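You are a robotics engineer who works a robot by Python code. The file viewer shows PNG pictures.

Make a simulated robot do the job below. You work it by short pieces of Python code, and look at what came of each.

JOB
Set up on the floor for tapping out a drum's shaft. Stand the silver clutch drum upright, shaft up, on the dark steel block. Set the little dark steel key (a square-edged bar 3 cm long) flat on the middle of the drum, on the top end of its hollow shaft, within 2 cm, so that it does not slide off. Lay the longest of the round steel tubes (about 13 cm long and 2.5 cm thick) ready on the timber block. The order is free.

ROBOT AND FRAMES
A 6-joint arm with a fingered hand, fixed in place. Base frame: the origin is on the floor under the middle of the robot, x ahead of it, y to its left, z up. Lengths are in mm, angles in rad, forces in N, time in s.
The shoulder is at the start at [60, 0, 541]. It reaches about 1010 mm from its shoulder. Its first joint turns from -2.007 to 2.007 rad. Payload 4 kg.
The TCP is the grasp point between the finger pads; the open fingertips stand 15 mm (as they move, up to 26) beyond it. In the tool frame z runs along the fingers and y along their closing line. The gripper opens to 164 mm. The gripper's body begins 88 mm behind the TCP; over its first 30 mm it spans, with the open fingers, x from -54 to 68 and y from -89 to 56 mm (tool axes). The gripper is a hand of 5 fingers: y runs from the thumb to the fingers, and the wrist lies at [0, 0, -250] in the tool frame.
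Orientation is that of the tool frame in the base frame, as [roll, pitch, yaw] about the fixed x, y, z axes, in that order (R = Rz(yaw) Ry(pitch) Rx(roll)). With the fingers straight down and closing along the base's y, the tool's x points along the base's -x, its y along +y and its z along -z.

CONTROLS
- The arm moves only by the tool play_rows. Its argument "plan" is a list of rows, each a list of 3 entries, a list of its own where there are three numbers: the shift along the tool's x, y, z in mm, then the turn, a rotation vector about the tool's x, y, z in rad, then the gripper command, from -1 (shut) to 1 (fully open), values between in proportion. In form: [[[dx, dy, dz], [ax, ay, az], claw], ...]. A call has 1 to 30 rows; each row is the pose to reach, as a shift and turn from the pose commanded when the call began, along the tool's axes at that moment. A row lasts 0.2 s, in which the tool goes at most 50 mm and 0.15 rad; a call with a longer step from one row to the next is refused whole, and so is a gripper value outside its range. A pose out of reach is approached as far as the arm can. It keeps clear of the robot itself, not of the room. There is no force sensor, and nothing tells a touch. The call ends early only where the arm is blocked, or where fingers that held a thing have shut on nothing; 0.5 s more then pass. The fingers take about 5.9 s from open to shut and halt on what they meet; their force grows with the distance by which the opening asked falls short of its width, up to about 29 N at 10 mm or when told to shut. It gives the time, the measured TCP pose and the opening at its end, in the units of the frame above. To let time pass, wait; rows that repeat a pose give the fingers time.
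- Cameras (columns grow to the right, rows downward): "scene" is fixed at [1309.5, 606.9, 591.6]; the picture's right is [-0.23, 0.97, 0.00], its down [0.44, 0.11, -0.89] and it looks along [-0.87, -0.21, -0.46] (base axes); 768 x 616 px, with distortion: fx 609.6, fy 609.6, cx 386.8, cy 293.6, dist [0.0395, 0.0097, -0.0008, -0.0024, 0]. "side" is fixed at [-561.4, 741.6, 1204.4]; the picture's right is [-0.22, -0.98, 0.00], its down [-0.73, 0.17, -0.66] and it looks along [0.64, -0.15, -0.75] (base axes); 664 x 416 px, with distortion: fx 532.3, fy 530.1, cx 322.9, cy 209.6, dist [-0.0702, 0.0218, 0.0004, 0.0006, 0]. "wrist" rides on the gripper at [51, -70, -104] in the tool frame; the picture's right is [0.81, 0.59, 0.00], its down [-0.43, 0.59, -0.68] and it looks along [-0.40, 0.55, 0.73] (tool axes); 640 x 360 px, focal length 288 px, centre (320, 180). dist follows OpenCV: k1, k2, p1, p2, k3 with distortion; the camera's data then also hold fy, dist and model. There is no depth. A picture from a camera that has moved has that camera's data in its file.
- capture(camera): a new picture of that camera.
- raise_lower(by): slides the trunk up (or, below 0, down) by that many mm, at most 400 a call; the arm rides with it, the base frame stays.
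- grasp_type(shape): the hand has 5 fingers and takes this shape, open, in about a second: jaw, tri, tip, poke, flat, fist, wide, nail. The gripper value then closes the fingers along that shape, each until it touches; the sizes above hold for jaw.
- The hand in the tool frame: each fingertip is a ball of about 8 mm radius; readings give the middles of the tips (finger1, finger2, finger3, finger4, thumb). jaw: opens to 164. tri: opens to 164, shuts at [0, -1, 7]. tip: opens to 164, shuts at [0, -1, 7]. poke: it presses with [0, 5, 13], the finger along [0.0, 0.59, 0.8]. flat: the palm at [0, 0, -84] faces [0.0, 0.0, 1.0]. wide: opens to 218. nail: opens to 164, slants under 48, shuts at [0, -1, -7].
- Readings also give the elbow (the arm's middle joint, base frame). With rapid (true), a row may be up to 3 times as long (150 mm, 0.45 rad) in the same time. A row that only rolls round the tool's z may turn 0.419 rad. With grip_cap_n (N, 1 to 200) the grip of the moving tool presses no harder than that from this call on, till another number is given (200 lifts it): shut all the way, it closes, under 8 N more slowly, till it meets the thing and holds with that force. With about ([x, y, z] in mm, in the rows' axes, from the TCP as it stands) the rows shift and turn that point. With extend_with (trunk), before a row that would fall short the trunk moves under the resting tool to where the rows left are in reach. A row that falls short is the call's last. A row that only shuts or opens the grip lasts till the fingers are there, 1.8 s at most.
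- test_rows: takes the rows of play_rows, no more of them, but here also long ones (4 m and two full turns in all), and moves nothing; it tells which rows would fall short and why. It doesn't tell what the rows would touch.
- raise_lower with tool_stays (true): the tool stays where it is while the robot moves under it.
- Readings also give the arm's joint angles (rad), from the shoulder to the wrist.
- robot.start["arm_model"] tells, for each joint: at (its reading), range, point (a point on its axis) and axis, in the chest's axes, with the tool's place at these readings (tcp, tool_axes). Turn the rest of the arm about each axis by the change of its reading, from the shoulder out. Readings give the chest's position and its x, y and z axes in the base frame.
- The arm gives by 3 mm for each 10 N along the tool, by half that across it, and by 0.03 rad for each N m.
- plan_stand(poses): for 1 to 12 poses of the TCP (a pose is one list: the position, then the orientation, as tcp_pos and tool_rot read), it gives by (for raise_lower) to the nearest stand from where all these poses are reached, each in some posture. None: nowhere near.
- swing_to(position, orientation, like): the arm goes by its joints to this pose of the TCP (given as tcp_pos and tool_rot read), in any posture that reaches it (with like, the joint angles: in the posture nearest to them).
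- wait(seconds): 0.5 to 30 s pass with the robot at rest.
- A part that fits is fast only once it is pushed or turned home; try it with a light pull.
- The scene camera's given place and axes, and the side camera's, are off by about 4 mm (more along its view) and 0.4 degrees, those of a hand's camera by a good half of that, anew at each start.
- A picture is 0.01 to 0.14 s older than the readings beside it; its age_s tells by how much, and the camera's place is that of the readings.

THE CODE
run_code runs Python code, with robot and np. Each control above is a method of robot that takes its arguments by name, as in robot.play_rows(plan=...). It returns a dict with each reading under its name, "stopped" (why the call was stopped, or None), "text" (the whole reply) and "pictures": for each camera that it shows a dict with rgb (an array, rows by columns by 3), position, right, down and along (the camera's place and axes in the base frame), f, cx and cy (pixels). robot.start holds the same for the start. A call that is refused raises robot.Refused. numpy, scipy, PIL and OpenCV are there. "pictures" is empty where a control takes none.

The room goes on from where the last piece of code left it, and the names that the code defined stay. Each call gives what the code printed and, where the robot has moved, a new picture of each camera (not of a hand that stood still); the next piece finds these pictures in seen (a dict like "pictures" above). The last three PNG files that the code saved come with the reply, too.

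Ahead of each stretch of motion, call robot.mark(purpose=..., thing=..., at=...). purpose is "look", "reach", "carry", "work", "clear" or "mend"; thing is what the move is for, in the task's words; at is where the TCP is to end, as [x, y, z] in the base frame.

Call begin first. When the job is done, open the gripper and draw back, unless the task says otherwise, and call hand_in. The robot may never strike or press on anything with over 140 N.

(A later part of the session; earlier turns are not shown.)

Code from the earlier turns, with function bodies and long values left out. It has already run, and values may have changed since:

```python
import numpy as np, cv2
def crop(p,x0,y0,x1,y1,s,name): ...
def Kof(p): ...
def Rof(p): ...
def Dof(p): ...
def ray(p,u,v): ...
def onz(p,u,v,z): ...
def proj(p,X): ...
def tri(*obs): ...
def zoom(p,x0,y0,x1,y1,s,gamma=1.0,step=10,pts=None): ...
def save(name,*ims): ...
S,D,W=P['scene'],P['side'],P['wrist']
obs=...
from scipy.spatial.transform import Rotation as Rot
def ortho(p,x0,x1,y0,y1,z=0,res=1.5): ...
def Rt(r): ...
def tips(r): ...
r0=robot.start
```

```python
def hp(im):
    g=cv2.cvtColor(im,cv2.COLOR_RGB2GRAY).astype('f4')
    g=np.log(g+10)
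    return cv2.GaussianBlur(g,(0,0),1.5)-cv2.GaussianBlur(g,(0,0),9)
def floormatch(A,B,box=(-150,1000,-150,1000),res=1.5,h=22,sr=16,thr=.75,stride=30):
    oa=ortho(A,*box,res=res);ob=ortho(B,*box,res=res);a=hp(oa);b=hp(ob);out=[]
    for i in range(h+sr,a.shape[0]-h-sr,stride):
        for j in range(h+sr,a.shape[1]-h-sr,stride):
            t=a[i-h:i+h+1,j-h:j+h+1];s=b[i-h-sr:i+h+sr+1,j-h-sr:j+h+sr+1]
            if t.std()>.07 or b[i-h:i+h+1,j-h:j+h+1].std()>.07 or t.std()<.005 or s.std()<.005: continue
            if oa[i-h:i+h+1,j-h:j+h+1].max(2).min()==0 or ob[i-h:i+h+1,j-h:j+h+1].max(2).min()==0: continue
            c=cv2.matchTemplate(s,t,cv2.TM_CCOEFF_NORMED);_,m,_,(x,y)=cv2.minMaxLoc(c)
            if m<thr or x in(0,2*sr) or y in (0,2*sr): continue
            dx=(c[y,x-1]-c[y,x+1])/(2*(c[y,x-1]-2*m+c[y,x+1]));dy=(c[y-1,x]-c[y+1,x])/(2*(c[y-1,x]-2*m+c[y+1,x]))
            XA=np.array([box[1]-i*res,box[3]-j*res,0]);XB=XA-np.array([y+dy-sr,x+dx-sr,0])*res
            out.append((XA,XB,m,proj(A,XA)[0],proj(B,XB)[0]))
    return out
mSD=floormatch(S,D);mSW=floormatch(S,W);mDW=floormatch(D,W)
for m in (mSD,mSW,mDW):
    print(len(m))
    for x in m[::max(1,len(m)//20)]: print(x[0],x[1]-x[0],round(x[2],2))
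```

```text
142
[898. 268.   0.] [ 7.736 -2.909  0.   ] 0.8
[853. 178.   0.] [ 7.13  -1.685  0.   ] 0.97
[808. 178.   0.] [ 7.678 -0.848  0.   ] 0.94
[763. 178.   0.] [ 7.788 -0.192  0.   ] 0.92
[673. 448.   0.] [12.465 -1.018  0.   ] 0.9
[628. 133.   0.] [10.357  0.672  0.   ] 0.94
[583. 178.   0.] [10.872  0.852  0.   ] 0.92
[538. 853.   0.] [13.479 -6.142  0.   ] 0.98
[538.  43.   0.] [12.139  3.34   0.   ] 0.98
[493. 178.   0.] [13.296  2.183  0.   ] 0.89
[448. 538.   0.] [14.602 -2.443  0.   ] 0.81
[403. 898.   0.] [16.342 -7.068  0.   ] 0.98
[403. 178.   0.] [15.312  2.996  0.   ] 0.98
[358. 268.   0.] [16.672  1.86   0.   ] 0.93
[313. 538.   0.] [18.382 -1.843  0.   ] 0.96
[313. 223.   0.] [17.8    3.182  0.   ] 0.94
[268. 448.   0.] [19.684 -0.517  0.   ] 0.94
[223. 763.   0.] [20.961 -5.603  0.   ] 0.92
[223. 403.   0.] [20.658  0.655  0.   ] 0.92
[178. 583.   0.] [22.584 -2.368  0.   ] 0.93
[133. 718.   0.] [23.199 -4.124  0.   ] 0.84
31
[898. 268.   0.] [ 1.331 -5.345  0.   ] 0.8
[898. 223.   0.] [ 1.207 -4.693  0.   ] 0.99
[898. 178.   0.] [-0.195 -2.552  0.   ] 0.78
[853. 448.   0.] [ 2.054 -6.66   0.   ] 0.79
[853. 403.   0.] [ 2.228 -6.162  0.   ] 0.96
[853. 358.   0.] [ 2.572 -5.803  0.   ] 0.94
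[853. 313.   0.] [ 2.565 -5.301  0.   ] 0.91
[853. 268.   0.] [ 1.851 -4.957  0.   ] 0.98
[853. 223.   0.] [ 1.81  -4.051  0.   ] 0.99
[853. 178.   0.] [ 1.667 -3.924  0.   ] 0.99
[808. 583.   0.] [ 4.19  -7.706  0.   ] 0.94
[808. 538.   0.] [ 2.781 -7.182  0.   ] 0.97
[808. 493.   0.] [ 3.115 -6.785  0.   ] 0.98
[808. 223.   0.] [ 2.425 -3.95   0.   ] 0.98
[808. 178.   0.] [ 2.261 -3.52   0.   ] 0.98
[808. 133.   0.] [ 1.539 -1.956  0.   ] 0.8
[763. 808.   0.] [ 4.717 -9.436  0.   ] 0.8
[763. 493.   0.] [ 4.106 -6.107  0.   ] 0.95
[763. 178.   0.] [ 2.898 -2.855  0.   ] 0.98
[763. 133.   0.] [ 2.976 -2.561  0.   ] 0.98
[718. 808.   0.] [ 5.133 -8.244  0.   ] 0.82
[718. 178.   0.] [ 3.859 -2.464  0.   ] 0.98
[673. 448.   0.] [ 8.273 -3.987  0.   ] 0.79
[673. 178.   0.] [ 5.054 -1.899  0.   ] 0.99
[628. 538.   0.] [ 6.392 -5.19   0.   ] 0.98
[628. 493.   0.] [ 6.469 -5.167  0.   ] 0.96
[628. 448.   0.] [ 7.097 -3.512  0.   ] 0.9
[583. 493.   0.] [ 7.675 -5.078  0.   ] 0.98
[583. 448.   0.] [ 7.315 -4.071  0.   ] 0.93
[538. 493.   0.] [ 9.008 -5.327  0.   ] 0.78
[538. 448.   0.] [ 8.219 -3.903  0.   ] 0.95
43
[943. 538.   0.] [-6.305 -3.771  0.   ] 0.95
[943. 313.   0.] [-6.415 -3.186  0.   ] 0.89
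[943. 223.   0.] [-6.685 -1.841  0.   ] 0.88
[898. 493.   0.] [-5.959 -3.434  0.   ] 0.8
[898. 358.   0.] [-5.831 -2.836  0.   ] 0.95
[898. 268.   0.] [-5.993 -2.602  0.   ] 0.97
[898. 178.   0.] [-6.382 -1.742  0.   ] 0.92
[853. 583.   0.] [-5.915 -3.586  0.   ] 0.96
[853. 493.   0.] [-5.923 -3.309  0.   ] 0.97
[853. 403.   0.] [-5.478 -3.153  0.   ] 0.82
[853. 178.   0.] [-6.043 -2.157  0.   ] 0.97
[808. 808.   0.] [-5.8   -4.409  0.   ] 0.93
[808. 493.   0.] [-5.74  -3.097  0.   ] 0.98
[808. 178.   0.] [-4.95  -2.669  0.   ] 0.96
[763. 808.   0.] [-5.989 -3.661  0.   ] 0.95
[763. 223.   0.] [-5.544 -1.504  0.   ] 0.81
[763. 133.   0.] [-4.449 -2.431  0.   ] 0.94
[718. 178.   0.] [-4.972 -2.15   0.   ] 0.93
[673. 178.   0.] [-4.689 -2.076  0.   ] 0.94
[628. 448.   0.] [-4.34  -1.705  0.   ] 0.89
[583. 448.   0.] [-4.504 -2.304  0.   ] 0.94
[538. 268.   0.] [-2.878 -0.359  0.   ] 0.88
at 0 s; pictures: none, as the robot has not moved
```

```python
from scipy.optimize import least_squares
def corr(p,c):
    R=Rof(p); q=dict(p)
    q['position']=np.array(p['position'],float)+R.T@c[:3]
    R2=Rot.from_rotvec(c[3:6]).as_matrix()@R
    q['right'],q['down'],q['along']=R2
    return q
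def rays(p,uv):
    x=cv2.undistortPoints(np.array(uv,float).reshape(-1,1,2),Kof(p),Dof(p))[:,0]
    d=np.c_[x,np.ones(len(x))]@Rof(p); return d
def onzs(p,uv,z):
    d=rays(p,uv);o=np.array(p['position']);return o+d*((z-o[2])/d[:,2])[:,None]
raw={'S':S,'D':D,'W0':W}
matches=[]
def addm(a,b,m):
    m=[x for x in m if x[2]>.88]
    if m: matches.append((a,b,np.array([x[3] for x in m]),np.array([x[4] for x in m])))
addm('S','D',mSD);addm('S','W0',mSW);addm('D','W0',mDW)
t0=tips(r0)
known=[('S',t0[0],(205.5,162)),('S',t0[1],(260.4,173.3)),('S',t0[2],(226.8,197)),('S',t0[3],(138.7,197.5)),
('D',t0[0],(459,96.8)),('D',t0[1],(419.3,94.4)),('D',t0[2],(406,71.8)),('D',t0[4],(468.2,75.4))]
nm={id(S):'S',id(D):'D',id(W):'W0'}
ties={k:[(nm[id(p)],u,v) for p,u,v in o] for k,o in obs.items()}
def cams(x):
    C={'S':corr(raw['S'],x[0:6]),'D':corr(raw['D'],x[6:12])}
    for i,k in enumerate([k for k in raw if k[0]=='W']):
        C[k]=corr(raw[k],x[12:18]+x[18+6*i:24+6*i])
    return C
def res(x):
    C=cams(x);r=[]
    s=np.array([3,3,5,.005,.005,.005])
    r+= [x[0:6]/s,x[6:12]/s,x[12:18]/(s*.55),(x[18:].reshape(-1,6)/np.array([.5,.5,.5,.0015,.0015,.0015])).ravel()]
    for a,b,ua,ub in matches:
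        r.append(((proj(C[b],onzs(C[a],ua,0))-ub)/.3).ravel())
    for a,X,uv in known: r.append((proj(C[a],X)[0]-uv)/1.0)
    for k,o in ties.items():
        oo=[(C[a],u,v) for a,u,v in o];X,_=tri(*oo)
        for p,u,v in oo: r.append((proj(p,X)[0]-[u,v])/.7)
    return np.concatenate(r)
def fit():
    global xc,C
    n=18+6*len([k for k in raw if k[0]=='W'])
    sol=least_squares(res,np.zeros(n),x_scale=np.tile([1,1,1,.001,.001,.001],n//6),loss='soft_l1',diff_step=None)
    xc=sol.x;C=cams(xc);print(xc.reshape(-1,6)*[1,1,1,1000,1000,1000],np.sqrt(np.mean(sol.fun**2)))
    for k,o in ties.items(): print(k,*tri(*[(C[a],u,v) for a,u,v in o]))
fit()
```

```text
[[-1.914 -1.704  6.073  8.462 -0.371 -1.292]
 [-0.56  -0.52   0.218  1.978  0.245  2.087]
 [ 1.981  1.867  3.549  1.969 -0.153  2.773]
 [ 0.12   0.117  0.073  0.502 -0.046  0.63 ]] 0.41684026981205946
T00 [580.252 257.369  58.318] [array([ 0.3, -0.1]), array([0.2, 0.1]), array([-0.4,  0.5])]
T01 [565.706 358.202  57.196] [array([-0.6,  0.2]), array([-0. ,  0.1]), array([0.5, 0.3])]
T11 [762.685 384.627  57.457] [array([-0.9,  0.1]), array([-0.1,  0.1]), array([0.3, 0.2])]
T10 [775.643 283.268  58.158] [array([-0.1, -0.4]), array([-0. ,  0.3]), array([-0.5,  0.4])]
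B00 [416.058 346.851  26.496] [array([0.2, 0.1]), array([ 0.1, -0.1])]
B01 [416.102 452.5    26.887] [array([-0., -0.]), array([-0.,  0.])]
B11 [483.771 452.701  26.615] [array([-0.5, -0.1]), array([-0.1,  0.2]), array([-0.1,  0.3])]
B10 [484.284 346.752  26.91 ] [array([-0. , -0.4]), array([-0.1,  0.2]), array([-0.5,  0.1])]
key [670.26  320.351  66.667] [array([ 0. , -0.1]), array([0.1, 0.2]), array([-0.2,  0.5])]
shaft [122.4   835.254 117.892] [array([-0.,  0.]), array([-0., -0.])]
riv1 [126.001 806.531  40.954] [array([0., 0.]), array([ 0., -0.])]
riv2 [144.938 853.765  40.889] [array([0.3, 0. ]), array([0.2, 0. ])]
tubeA [696.93  103.914  14.769] [array([-0.4, -0.2]), array([-0.1,  0.1])]
tubeB [711.027 -28.95   12.928] [array([-0.1, -0. ]), array([-0.,  0.])]
at 0 s; pictures: none, as the robot has not moved
```

```python
def circ(c,r,z,n=48):
    a=np.linspace(0,2*np.pi,n,endpoint=False);return np.c_[c[0]+r*np.cos(a),c[1]+r*np.sin(a),np.full(n,z)]
dc=np.array([122.4,835.3])
m=np.vstack([circ(dc,56,0),circ(dc,56,36),circ(dc,11,118,24),circ(dc,14.5,108,24),circ(dc,14.5,85,24),circ(dc,11.5,48,24)])
save('a.png',zoom(S,595,235,680,325,9,.7,pts=proj(C['S'],m)),zoom(D,190,290,265,365,10,.7,pts=proj(C['D'],m)))
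def box(c,L,Wd,z0,z1,yaw):
    u=np.array([np.cos(yaw),np.sin(yaw)]);v=np.array([-u[1],u[0]])
    return np.array([[*(np.array(c[:2])+a*L/2*u+b*Wd/2*v),z] for z in(z0,z1) for a,b in((-1,-1),(-1,1),(1,1),(1,-1))])
ty=np.arctan2(283.27-257.37+384.6-358.2,775.6-580.25+762.7-565.7);print(ty)
kb=box([670.3,320.4],30,9,58,65,ty)
save('b.png',zoom(S,280,385,312,420,16,.7,pts=proj(C['S'],kb)),zoom(D,355,130,380,150,16,.7,pts=proj(C['D'],kb)),zoom(W,312,125,346,155,16,.7,pts=proj(C['W0'],kb)))
print(np.hypot(122.4-60,835.3))
```

```text
0.1325181424789114
837.6275126809052
at 0 s; pictures: a.png, b.png
```

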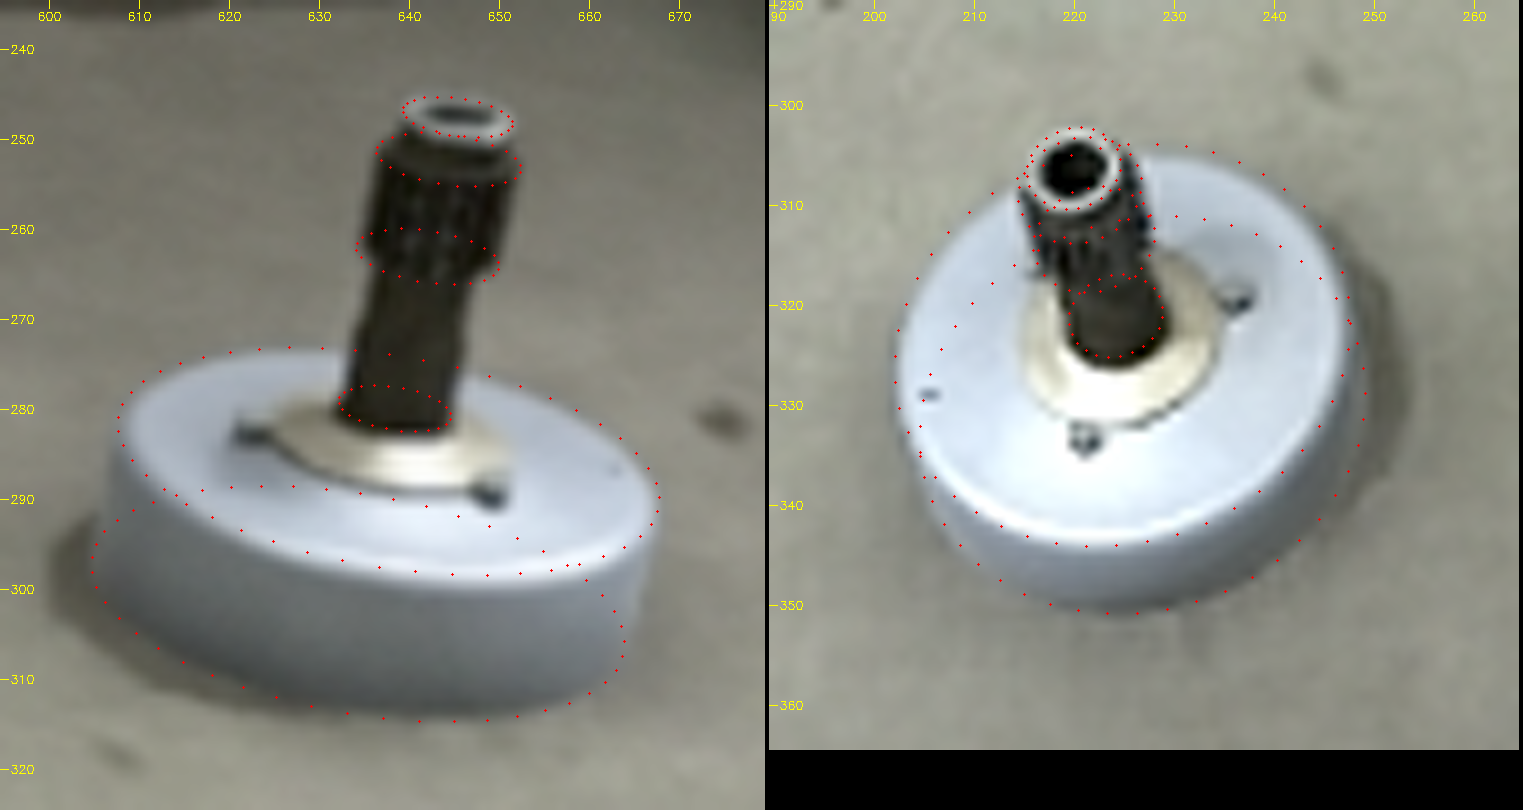

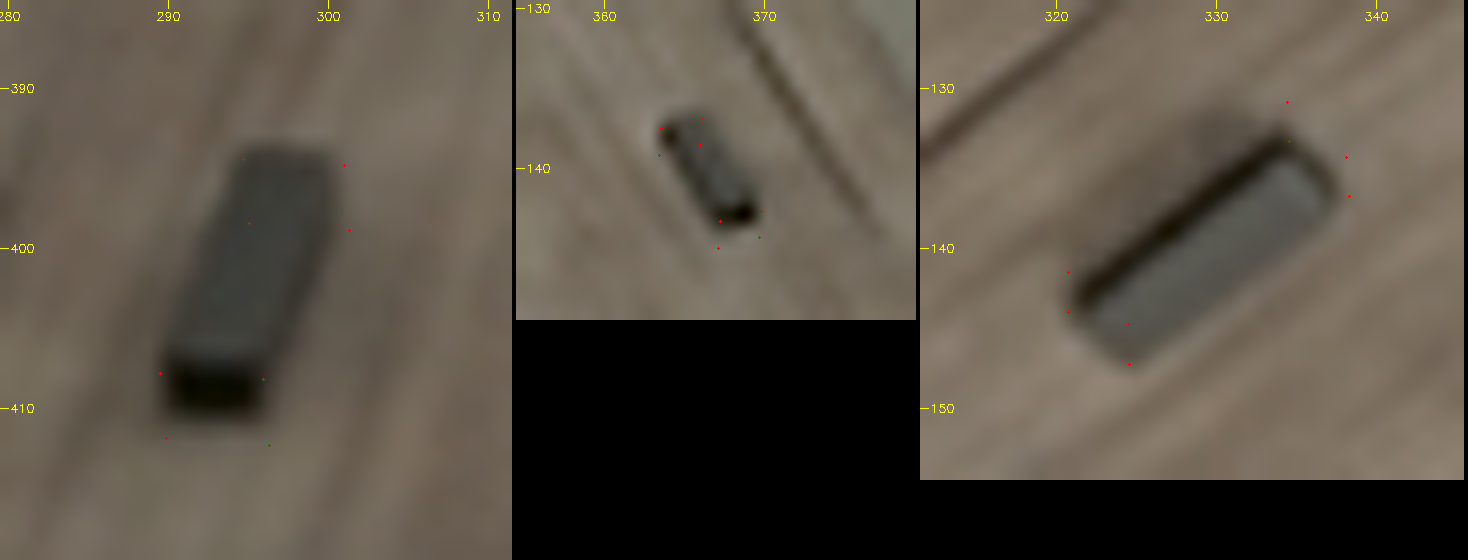

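```python
from scipy.spatial.transform import Slerp
from scipy.special import comb
R0=np.diag([-1.,1,-1])
def Rz(a): return Rot.from_rotvec([0,0,a]).as_matrix()
def Ry(a): return Rot.from_rotvec([0,a,0]).as_matrix()
def ori(yaw,tilt=0): return Rz(yaw)@Ry(-tilt)@R0
cmd={'p':np.array(r0['tcp_pos'],float),'R':R0.copy(),'g':1.0}
def gv(w): return float(np.clip(w/164*2-1,-1,1))
def plan(ctrl,R1=None,g1=None,vmax=42,wmax=.125,acc=14,rs=(0,1),gs=(0,1),endv=None):
    """Bezier from the commanded pose through control points; eased speed."""
    Pn=np.array([cmd['p']]+[np.array(c,float) for c in ctrl]);n=len(Pn)-1
    R1=cmd['R'] if R1 is None else R1; g1=cmd['g'] if g1 is None else g1
    t=np.linspace(0,1,801)
    B=sum(comb(n,i)*((1-t)**(n-i)*t**i)[:,None]*Pn[i] for i in range(n+1))
    ds=np.linalg.norm(np.diff(B,axis=0),axis=1);s=np.r_[0,np.cumsum(ds)];u=s/s[-1]
    sm=lambda x:(lambda y:y*y*(3-2*y))(np.clip(x,0,1))
    fr=sm((u-rs[0])/(rs[1]-rs[0]))
    rv=Rot.from_matrix(cmd['R'].T@R1).as_rotvec()
    de=np.maximum(ds,np.diff(fr)*np.linalg.norm(rv)*vmax/wmax);e=np.r_[0,np.cumsum(de)];em=(e[1:]+e[:-1])/2
    v=np.minimum(vmax,np.minimum(np.sqrt(2*acc*em),np.sqrt(2*(endv or acc)*(e[-1]-em))))
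    T=np.r_[0,np.cumsum(de/np.maximum(v,1e-6))];N=max(1,int(np.ceil(T[-1])))
    out=[]
    for k in range(1,N+1):
        tk=T[-1]*k/N
        p=np.array([np.interp(tk,T,B[:,i]) for i in range(3)]);f=np.interp(tk,T,fr)
        g=cmd['g']+(g1-cmd['g'])*np.clip((k/N-gs[0])/(gs[1]-gs[0]),0,1)
        out.append((p,cmd['R']@Rot.from_rotvec(rv*f).as_matrix(),float(g)))
    return out
def rows(ps):
    return [[(cmd['R'].T@(p-cmd['p'])).tolist(),Rot.from_matrix(cmd['R'].T@R).as_rotvec().tolist(),g] for p,R,g in ps]
def play(ps,**kw):
    global last
    last=robot.play_rows(plan=rows(ps),**kw)
    cmd['p'],cmd['R'],cmd['g']=ps[-1][0].copy(),ps[-1][1].copy(),ps[-1][2]
    print(last['text']);print('stopped',last['stopped'],'| err',np.array(last['tcp_pos'])-cmd['p'],Rot.from_matrix(Rt(last)@cmd['R'].T).as_rotvec())
    return last
az=np.arctan2(dc[1],dc[0]-60)
for deg in (22,25,28,30,33):
    R=ori(az,np.radians(deg));g=np.r_[dc,99]-R[:,2]*7
    print(deg,robot.test_rows(plan=rows([(g-R[:,2]*70,R,0.),(g,R,0.)]))['text'])
print('sack',onz(C['S'],600,221,0),onz(C['S'],660,212,0))
```

```text
22 would fall short: row 2 (row 2: the arm is stretched; short by 13.0 mm and 0.0 rad; the last pose is in reach with the trunk moved by -50.0 mm; with extend_with the robot looks for a place from which the rows are in reach)
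fingertips at the last pose, as now bent (base frame): [[144.0, 755.0, 68.0], [45.0, 792.0, 80.0], [53.0, 890.0, 120.0], [156.0, 912.0, 132.0], [212.0, 829.0, 100.0]]
25 every row is in reach
fingertips at the last pose, as now bent (base frame): [[144.0, 757.0, 64.0], [46.0, 793.0, 78.0], [53.0, 889.0, 123.0], [156.0, 910.0, 136.0], [212.0, 829.0, 100.0]]
28 every row is in reach
fingertips at the last pose, as now bent (base frame): [[144.0, 759.0, 60.0], [46.0, 795.0, 75.0], [53.0, 888.0, 125.0], [155.0, 909.0, 140.0], [212.0, 829.0, 100.0]]
30 every row is in reach
fingertips at the last pose, as now bent (base frame): [[144.0, 760.0, 58.0], [46.0, 795.0, 74.0], [52.0, 887.0, 127.0], [155.0, 907.0, 143.0], [212.0, 829.0, 100.0]]
33 every row is in reach
fingertips at the last pose, as now bent (base frame): [[144.0, 763.0, 54.0], [46.0, 797.0, 71.0], [52.0, 886.0, 129.0], [155.0, 905.0, 147.0], [212.0, 829.0, 100.0]]
sack [-335.188  799.105    0.   ] [-443.986  964.148    0.   ]
at 0 s; pictures: scene, wrist, side
```

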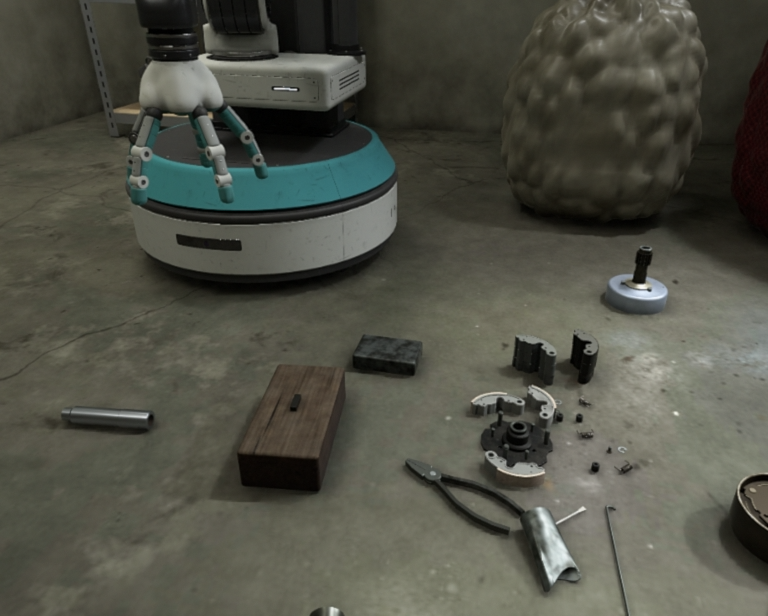

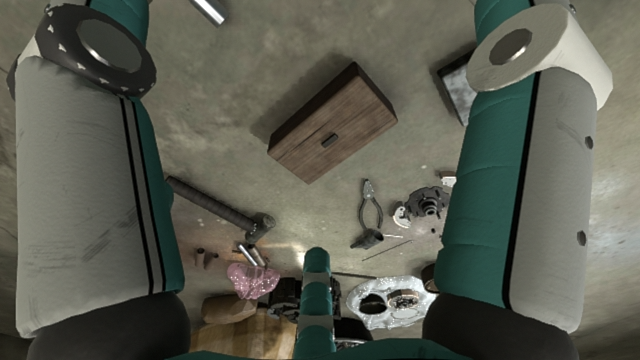

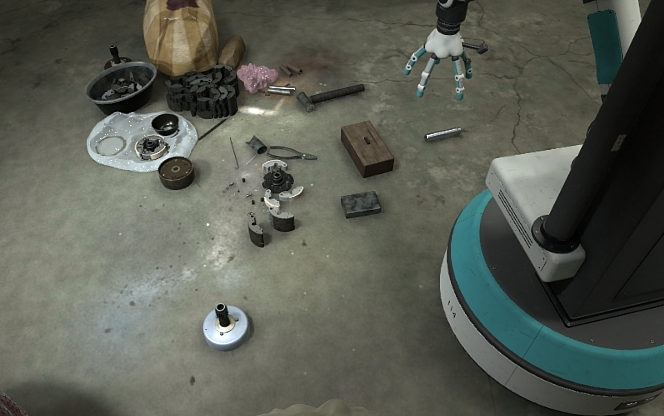

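```python
tilt=np.radians(28);Rg=ori(az,tilt);pg=np.r_[dc,99]-Rg[:,2]*7
pre=pg-Rg[:,2]*60
robot.mark(purpose='reach',thing='silver clutch drum',at=pg.tolist())
r=robot.grasp_type(shape='tri');print(r['text'])
ps=plan([[480,520,340],pre-Rg[:,2]*130,pre],Rg,gv(62),rs=(0,.9))
print(len(ps),robot.test_rows(plan=rows(ps))['text'])
r1=play(ps)
```

```text
t: 0.9
tcp_pos: [576.9, 160.2, 347.3]
tool_rot: [-3.141, -0.001, -3.14]
grip_width: 164.1
shape: tri
fingertips: [[113.2, -37.3, -10.4], [53.6, 72.6, 7.3], [-52.5, 73.1, 7.2], [-112.9, -37.5, -11.0], [0.0, -89.5, 7.4]]
joint angles: [-0.302, 0.511, 0.0, 1.759, 0.0, 0.871, -1.269]
elbow: [260.8, 57.8, 831.5]
trunk travel left (down, up): [-69.0, 921.0]
chest position: [0.9, 0.6, 540.0]
chest axes: [[1.0, 0.0, -0.0015], [0.0, 1.0, -0.0014], [0.0015, 0.0014, 1.0]]
23 every row is in reach
fingertips at the last pose, as now bent (base frame): [[149.0, 698.0, 116.0], [44.0, 766.0, 128.0], [50.0, 860.0, 178.0], [163.0, 896.0, 221.0], [210.0, 801.0, 153.0]]
t: 6.7
tcp_pos: [120.4, 803.7, 162.0]
tool_rot: [-3.139, 0.488, -1.645]
grip_width: 62.6
shape: tri
fingertips: [[113.2, -37.3, -10.4], [22.0, 31.1, 6.5], [-22.7, 30.5, 5.9], [-112.9, -37.5, -11.0], [-0.2, -39.3, 7.4]]
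joint angles: [-1.496, 1.267, 0.0, 0.983, -0.002, 0.398, -1.569]
elbow: [85.1, 345.7, 608.8]
joints allow a turn about the tool's z of: [4.538, -1.396]
trunk travel left (down, up): [-69.0, 921.0]
chest position: [-0.6, 1.9, 541.7]
chest axes: [[1.0, 0.0, 0.0001], [0.0, 1.0, -0.0037], [-0.0001, 0.0037, 1.0]]
stopped None | err [ 0.343 -0.233  3.843] [-0.001 -0.002 -0.001]
at 7 s; pictures: scene, wrist, side
```

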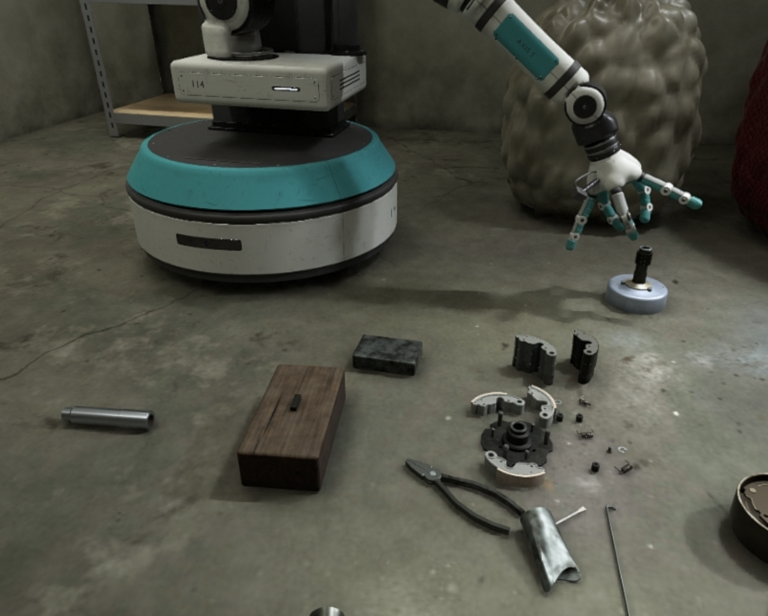

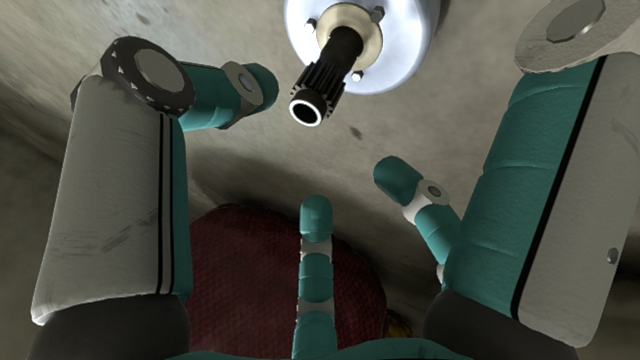

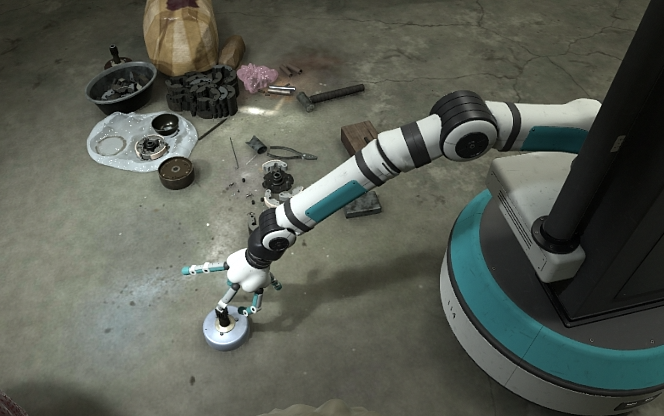

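```python
P1=dict(seen);W1=P1['wrist'];cW=lambda p:corr(p,xc[12:18])
print({a:b for a,b in W1.items() if a!='rgb'})
print('cam in tool',Rt(r1).T@(W1['position']-r1['tcp_pos']),Rt(r0).T@(W['position']-r0['tcp_pos']))
m=np.vstack([circ(dc,55.5,0),circ(dc,55.5,36),circ(dc,10.5,118,24),circ(dc,14,108,24),circ(dc,14,85,24),circ(dc,11.5,48,24),tips(r1)])
save('a.png',zoom(W1,220,0,460,240,4,.7,step=20,pts=proj(cW(W1),m)))
save('b.png',zoom(P1['scene'],555,140,715,290,5,.7,pts=proj(C['S'],tips(r1))),zoom(P1['side'],175,245,290,355,6,.7,pts=proj(C['D'],tips(r1))))
print(proj(cW(W1),np.r_[dc,118]),proj(cW(W1),tips(r1)))
```

```text
{'position': array([181.4, 704.9, 229. ]), 'right': array([-0.639, -0.668, -0.382]), 'down': array([-0.59 ,  0.107,  0.8  ]), 'along': array([-0.493,  0.737, -0.463]), 'f': 288.4, 'cx': 320.0, 'cy': 180.0, 'age_s': 0.033}
cam in tool [  51.619  -68.424 -103.078] [  52.514  -69.178 -103.607]
[[305.139 109.473]] [[ 657.046 -189.073]
 [ 385.717  170.945]
 [ 312.98   206.383]
 [  90.375  227.765]
 [ 252.877   85.274]]
at 7 s; pictures: a.png, b.png
```

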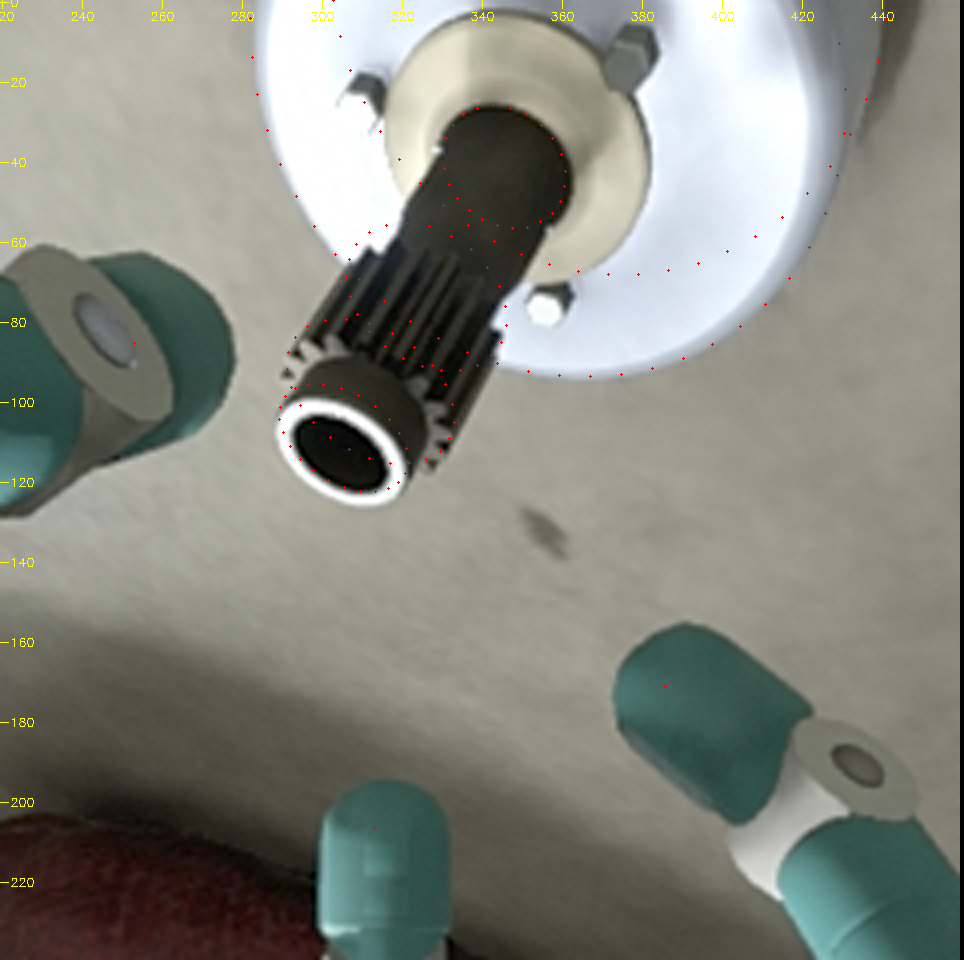

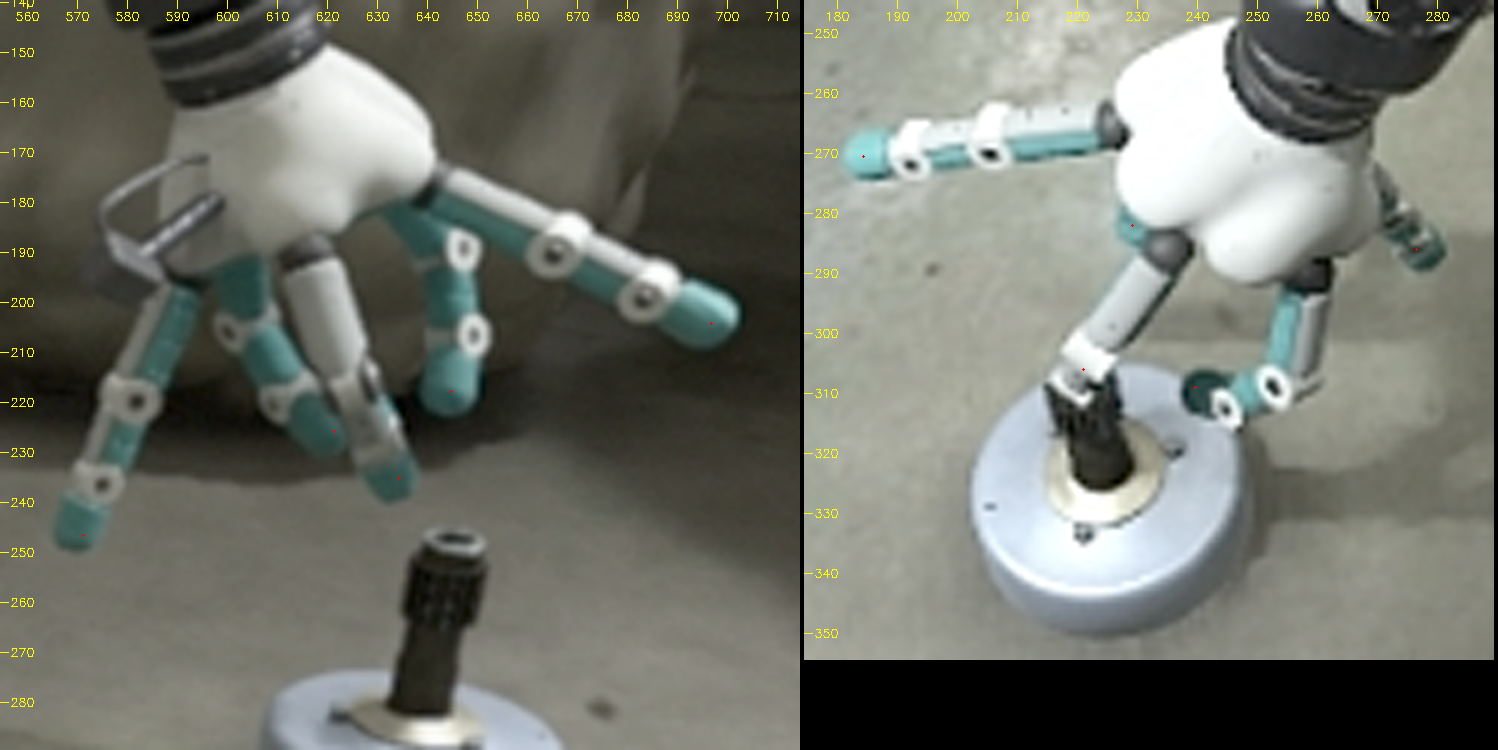

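```python
pg=np.r_[dc+[0,0.5],94]-Rg[:,2]*7
robot.mark(purpose='reach',thing='silver clutch drum',at=pg.tolist())
ps=plan([pg],None,gv(44),vmax=20,acc=8)
ps+=[(pg,Rg,-1.0)]
r2=play(ps)
print(tips(r2))
```

```text
t: 10.0
tcp_pos: [122.6, 834.0, 101.0]
tool_rot: [3.141, 0.488, -1.645]
grip_width: 26.2
shape: tri
fingertips: [[101.0, -32.0, -0.7], [10.4, 15.6, 6.9], [-12.0, 17.3, 6.0], [-101.9, -33.7, -3.7], [0.4, -18.6, 4.7]]
joint angles: [-1.496, 1.562, 0.0, 0.565, 0.002, 0.525, -1.573]
elbow: [87.7, 351.1, 505.8]
joints allow a turn about the tool's z of: [4.538, -1.396]
trunk travel left (down, up): [-69.0, 921.0]
chest position: [-0.5, 2.1, 541.6]
chest axes: [[1.0, -0.0001, 0.0001], [0.0001, 1.0, -0.004], [-0.0001, 0.004, 1.0]]
stopped None | err [0.445 1.477 0.819] [-0.001  0.001  0.001]
[[147.875 742.344  54.247]
 [106.597 829.218  90.037]
 [106.338 848.654 101.336]
 [162.754 919.539 152.027]
 [141.284 834.472  96.651]]
at 10 s; pictures: scene, wrist, side
```

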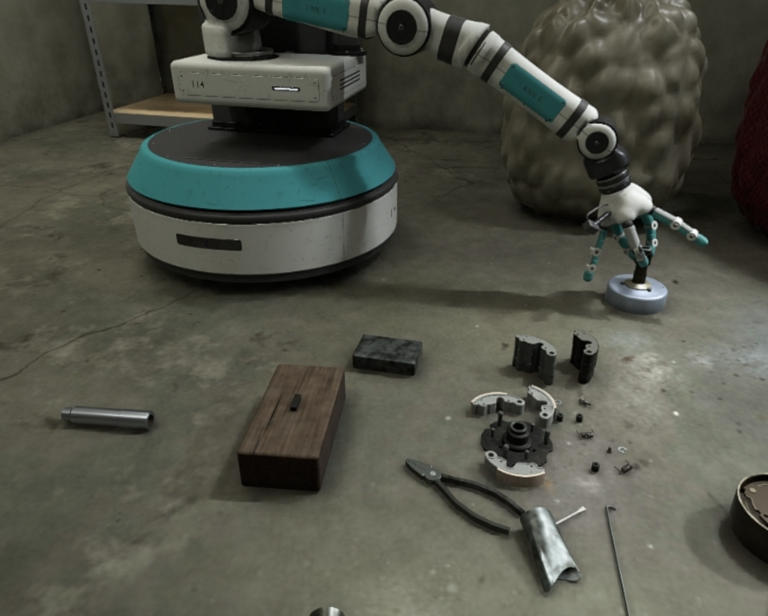

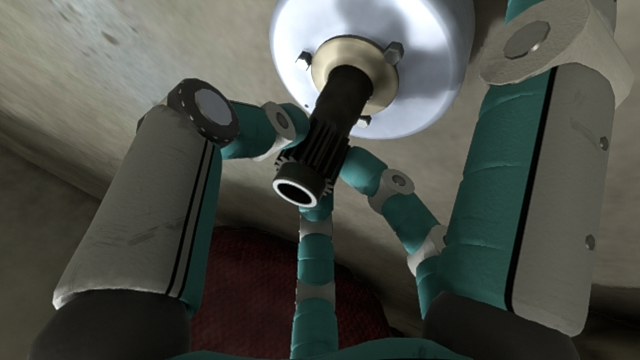

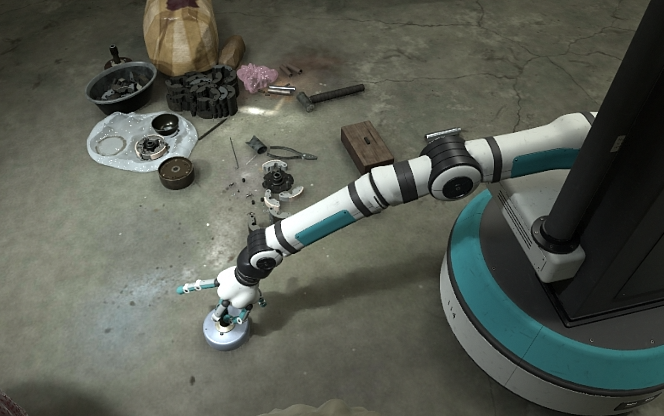

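```python
P2=dict(seen)
bc=np.array([450.0,399.7]);bz=27.5
az2=np.arctan2(bc[1],bc[0]-60);Rp=ori(az2,tilt);pp=np.r_[bc,94+bz]-Rp[:,2]*7
robot.mark(purpose='carry',thing='silver clutch drum',at=pp.tolist())
ps=plan([pg+[0,0,30],pg+[2,-8,55]],vmax=18,acc=5,endv=10)
r3=play(ps)
```

```text
t: 11.7
tcp_pos: [124.8, 823.5, 155.7]
tool_rot: [3.141, 0.488, -1.645]
grip_width: 26.2
shape: tri
fingertips: [[93.3, -29.7, 4.0], [10.4, 15.6, 6.9], [-12.0, 17.3, 6.0], [-90.0, -29.2, 4.7], [0.4, -18.6, 4.7]]
joint angles: [-1.492, 1.356, 0.0, 0.822, 0.003, 0.475, -1.576]
elbow: [85.7, 352.5, 576.4]
joints allow a turn about the tool's z of: [4.538, -1.396]
trunk travel left (down, up): [-69.0, 921.0]
chest position: [-0.5, 2.3, 541.6]
chest axes: [[1.0, 0.0, 0.0], [0.0, 1.0, -0.0045], [0.0, 0.0045, 1.0]]
stopped None | err [ 0.645 -1.023  0.519] [-0.001  0.001  0.001]
at 12 s; pictures: scene, wrist, side
```

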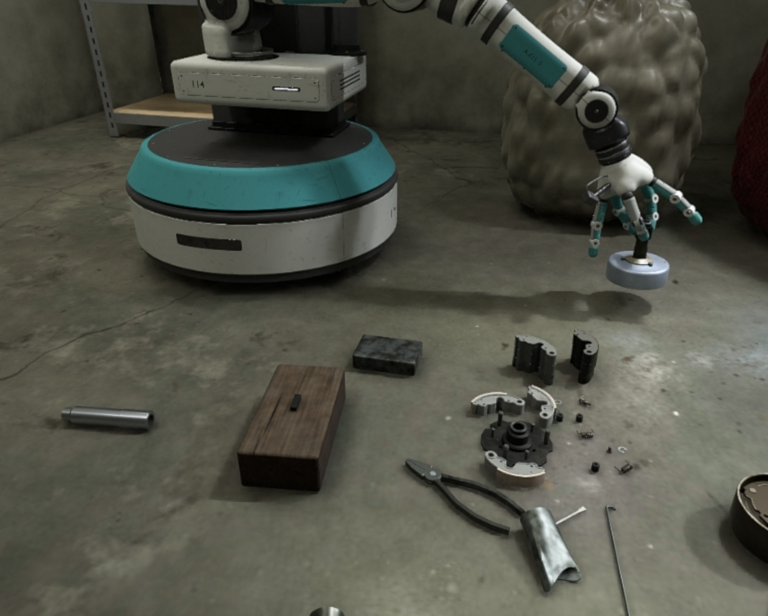

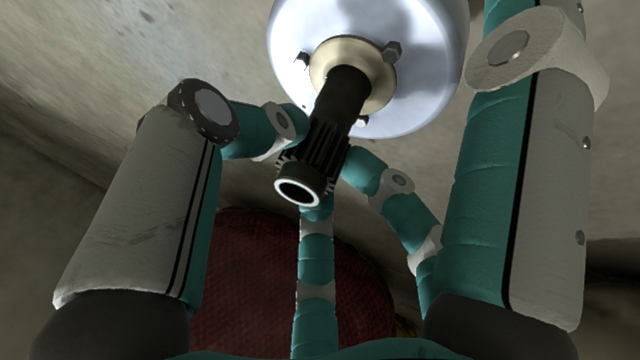

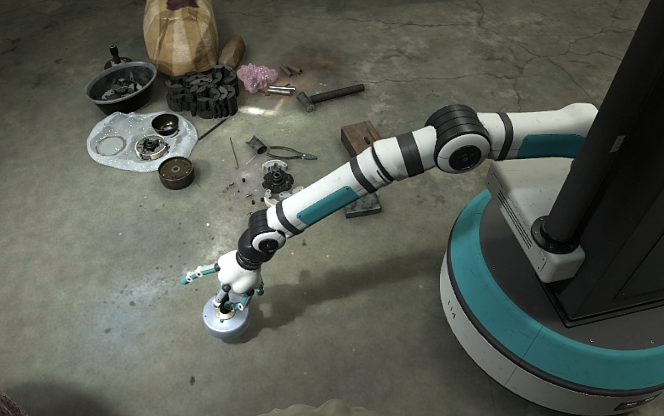

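```python
P3=dict(seen)
ps=plan([[160,740,230],pp+[-30,30,130],pp+[0,0,20]],Rp,vmax=34,wmax=.08,acc=8)
print(len(ps),robot.test_rows(plan=rows(ps))['text'])
r4=play(ps)
```

```text
21 would fall short: row 20, 21 (row 20: joint 4 at its end (1 is at the shoulder); short by 15.0 mm and 0.035 rad; another posture of the arm reaches the last pose; with extend_with the robot looks for a place from which the rows are in reach)
fingertips at the last pose, as now bent (base frame): [[413.0, 319.0, 102.0], [431.0, 404.0, 139.0], [445.0, 419.0, 149.0], [525.0, 436.0, 187.0], [463.0, 386.0, 145.0]]
t: 13.7
tcp_pos: [214.3, 687.8, 209.4]
tool_rot: [-3.138, 0.493, -1.798]
grip_width: 3.0
shape: tri
fingertips: [[112.8, -37.0, -10.8], [6.8, 9.3, 6.6], [-8.0, 9.3, 7.2], [-112.1, -36.2, -10.7], [-0.2, -9.7, 7.0]]
joint angles: [-1.353, 0.918, 0.0, 1.552, -0.035, 0.176, -1.527]
elbow: [127.5, 297.2, 724.2]
joints allow a turn about the tool's z of: [4.538, -1.571]
trunk travel left (down, up): [-69.0, 921.0]
chest position: [-0.4, 1.7, 541.6]
chest axes: [[1.0, 0.0001, -0.0002], [-0.0001, 1.0, -0.0033], [0.0002, 0.0033, 1.0]]
stopped in row 8: the held thing left the tool; the commanded pose is now the measured one
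stopped stopped in row 8: the held thing left the tool; the commanded pose is now the measured one | err [-233.405  290.452   61.719] [ 0.002 -0.005  0.544]
at 14 s; pictures: scene, wrist, side
```

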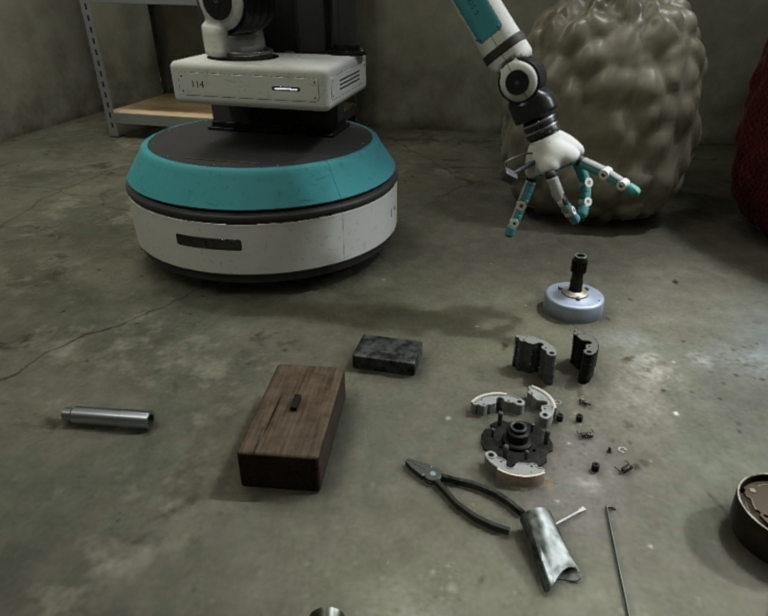

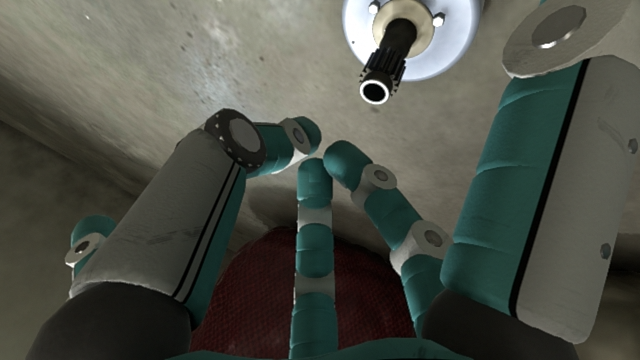

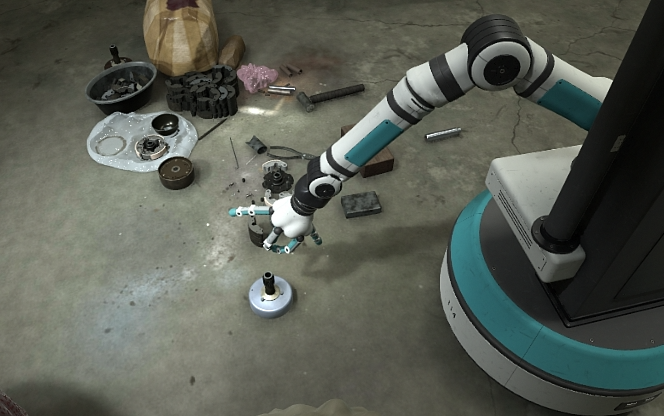

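```python
P4=dict(seen);W4=P4['wrist']
cmd['p']=np.array(r4['tcp_pos'],float);cmd['R']=Rt(r4);cmd['g']=-1.
save('a.png',zoom(P4['scene'],535,243,615,330,7,.7),zoom(P4['side'],238,262,300,325,8,.7))
save('b.png',zoom(W4,335,0,490,115,5,.6,step=20),zoom(P3['wrist'],260,50,400,230,5,.5,step=20))
d=np.abs(P4['scene']['rgb'].astype(int)-S['rgb']).max(2);save('c.png',np.dstack([np.clip(d*4,0,255).astype('u1')]*3))
```

```text
at 14 s; pictures: a.png, b.png, c.png
```

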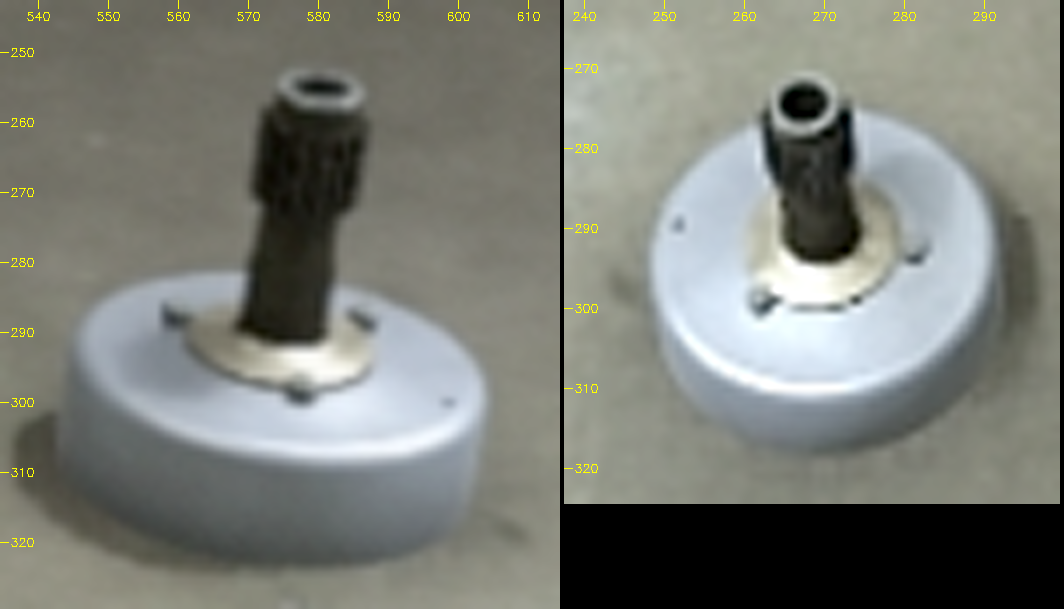

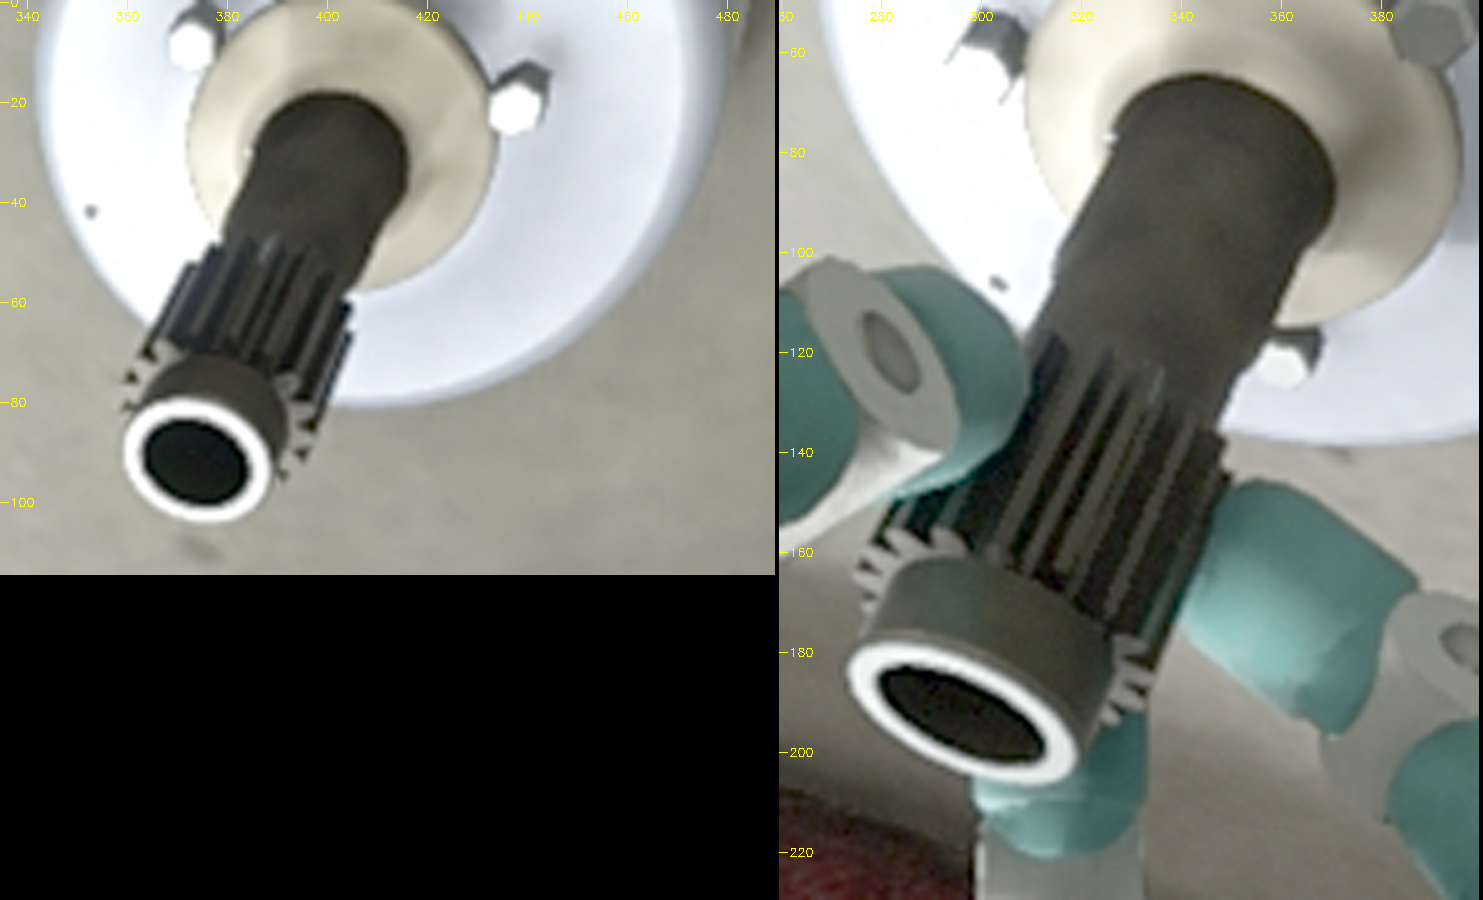

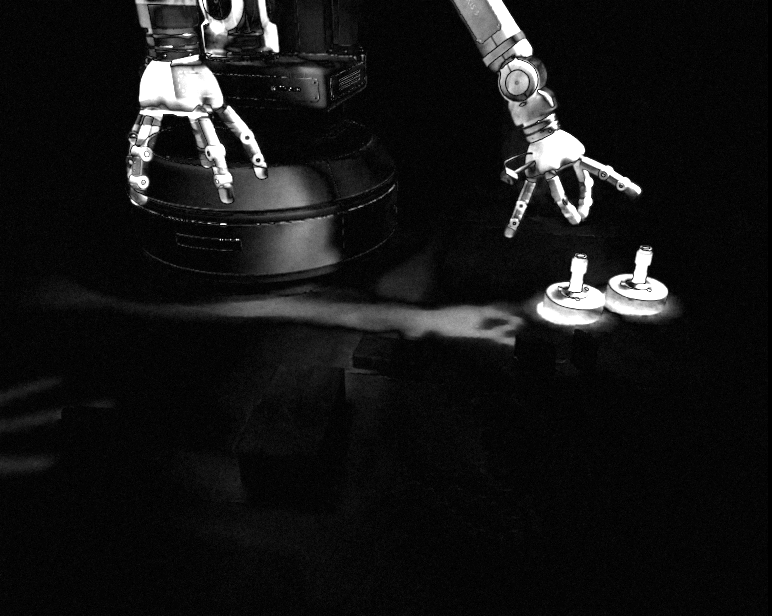

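```python
raw['W1']=W1;raw['W4']=W4
ties['shaft'].append(('W1',304.8,112.5))
ties['shaft2']=[('S',580.3,255.3),('D',267.5,274.4),('W4',374,91.7)]
t1=tips(r1);t4=tips(r4)
known+=[('S',t1[0],(570.3,245.3)),('S',t1[1],(620,226.5)),('S',t1[2],(643.8,218.3)),('S',t1[3],(697,203.8)),('S',t1[4],(633,235.3)),('D',t1[3],(184.7,270.3)),('D',t1[0],(277.7,286))]
fit()
dc2=tri(*[(C[a],u,v) for a,u,v in ties['shaft2']])[0][:2]
azb=np.arctan2(dc2[1],dc2[0]-60);print(np.hypot(dc2[1],dc2[0]-60))
for deg in (0,3,5,8,10,12):
    R=ori(azb,np.radians(deg));g=np.r_[dc2,73]-R[:,2]*7
    print(deg,robot.test_rows(plan=rows([(g-R[:,2]*65,R,0.),(g,R,0.),(g+[0,0,15],R,0.)]))['text'].split('\n')[0])
```

```text
[[-2.094 -2.023  5.18   8.378 -1.025 -1.55 ]
 [-1.47   0.026 -2.335  1.937 -0.104  1.607]
 [ 2.334  1.383  2.752  1.862  0.098  2.495]
 [ 0.183  0.37   0.134  1.03  -0.024  0.51 ]
 [-0.064 -0.037 -0.012 -0.063  0.102  0.02 ]
 [ 0.016 -0.172 -0.053 -0.336 -0.048  0.046]] 0.4231352417444677
T00 [579.722 257.415  58.363] [array([ 0.3, -0.1]), array([0.2, 0.1]), array([-0.4,  0.5])]
T01 [565.219 358.392  57.235] [array([-0.6,  0.3]), array([-0. ,  0.1]), array([0.5, 0.4])]
T11 [762.475 384.742  57.514] [array([-0.9,  0.1]), array([-0.1,  0.1]), array([0.3, 0.2])]
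T10 [775.382 283.24   58.213] [array([-0.1, -0.3]), array([-0. ,  0.3]), array([-0.5,  0.4])]
B00 [415.34  347.146  26.526] [array([0.3, 0.1]), array([ 0.1, -0.1])]
B01 [415.45  452.932  26.917] [array([-0., -0.]), array([-0.,  0.])]
B11 [483.23  453.072  26.616] [array([-0.5, -0.1]), array([-0.1,  0.2]), array([-0. ,  0.3])]
B10 [483.686 346.976  26.908] [array([-0. , -0.4]), array([-0.1,  0.2]), array([-0.5,  0.1])]
key [669.885 320.428  66.725] [array([ 0. , -0.1]), array([0.1, 0.2]), array([-0.2,  0.5])]
shaft [121.467 836.372 118.079] [array([-0.1, -0. ]), array([-0.,  0.]), array([-0.1, -0.1])]
riv1 [125.163 807.622  41.022] [array([0., 0.]), array([ 0., -0.])]
riv2 [144.155 854.907  40.956] [array([0.3, 0. ]), array([0.2, 0. ])]
tubeA [696.445 103.724  14.782] [array([-0.4, -0.2]), array([-0.1,  0.1])]
tubeB [710.471 -29.315  12.938] [array([-0.1, -0. ]), array([-0.,  0.])]
shaft2 [187.035 713.218 117.88 ] [array([ 0. , -0.2]), array([-0. ,  0.1]), array([-0. , -0.5])]
724.4427284964513
0 every row is in reach
3 every row is in reach
5 every row is in reach
8 every row is in reach
10 every row is in reach
12 every row is in reach
at 14 s; pictures: scene, wrist, side
```

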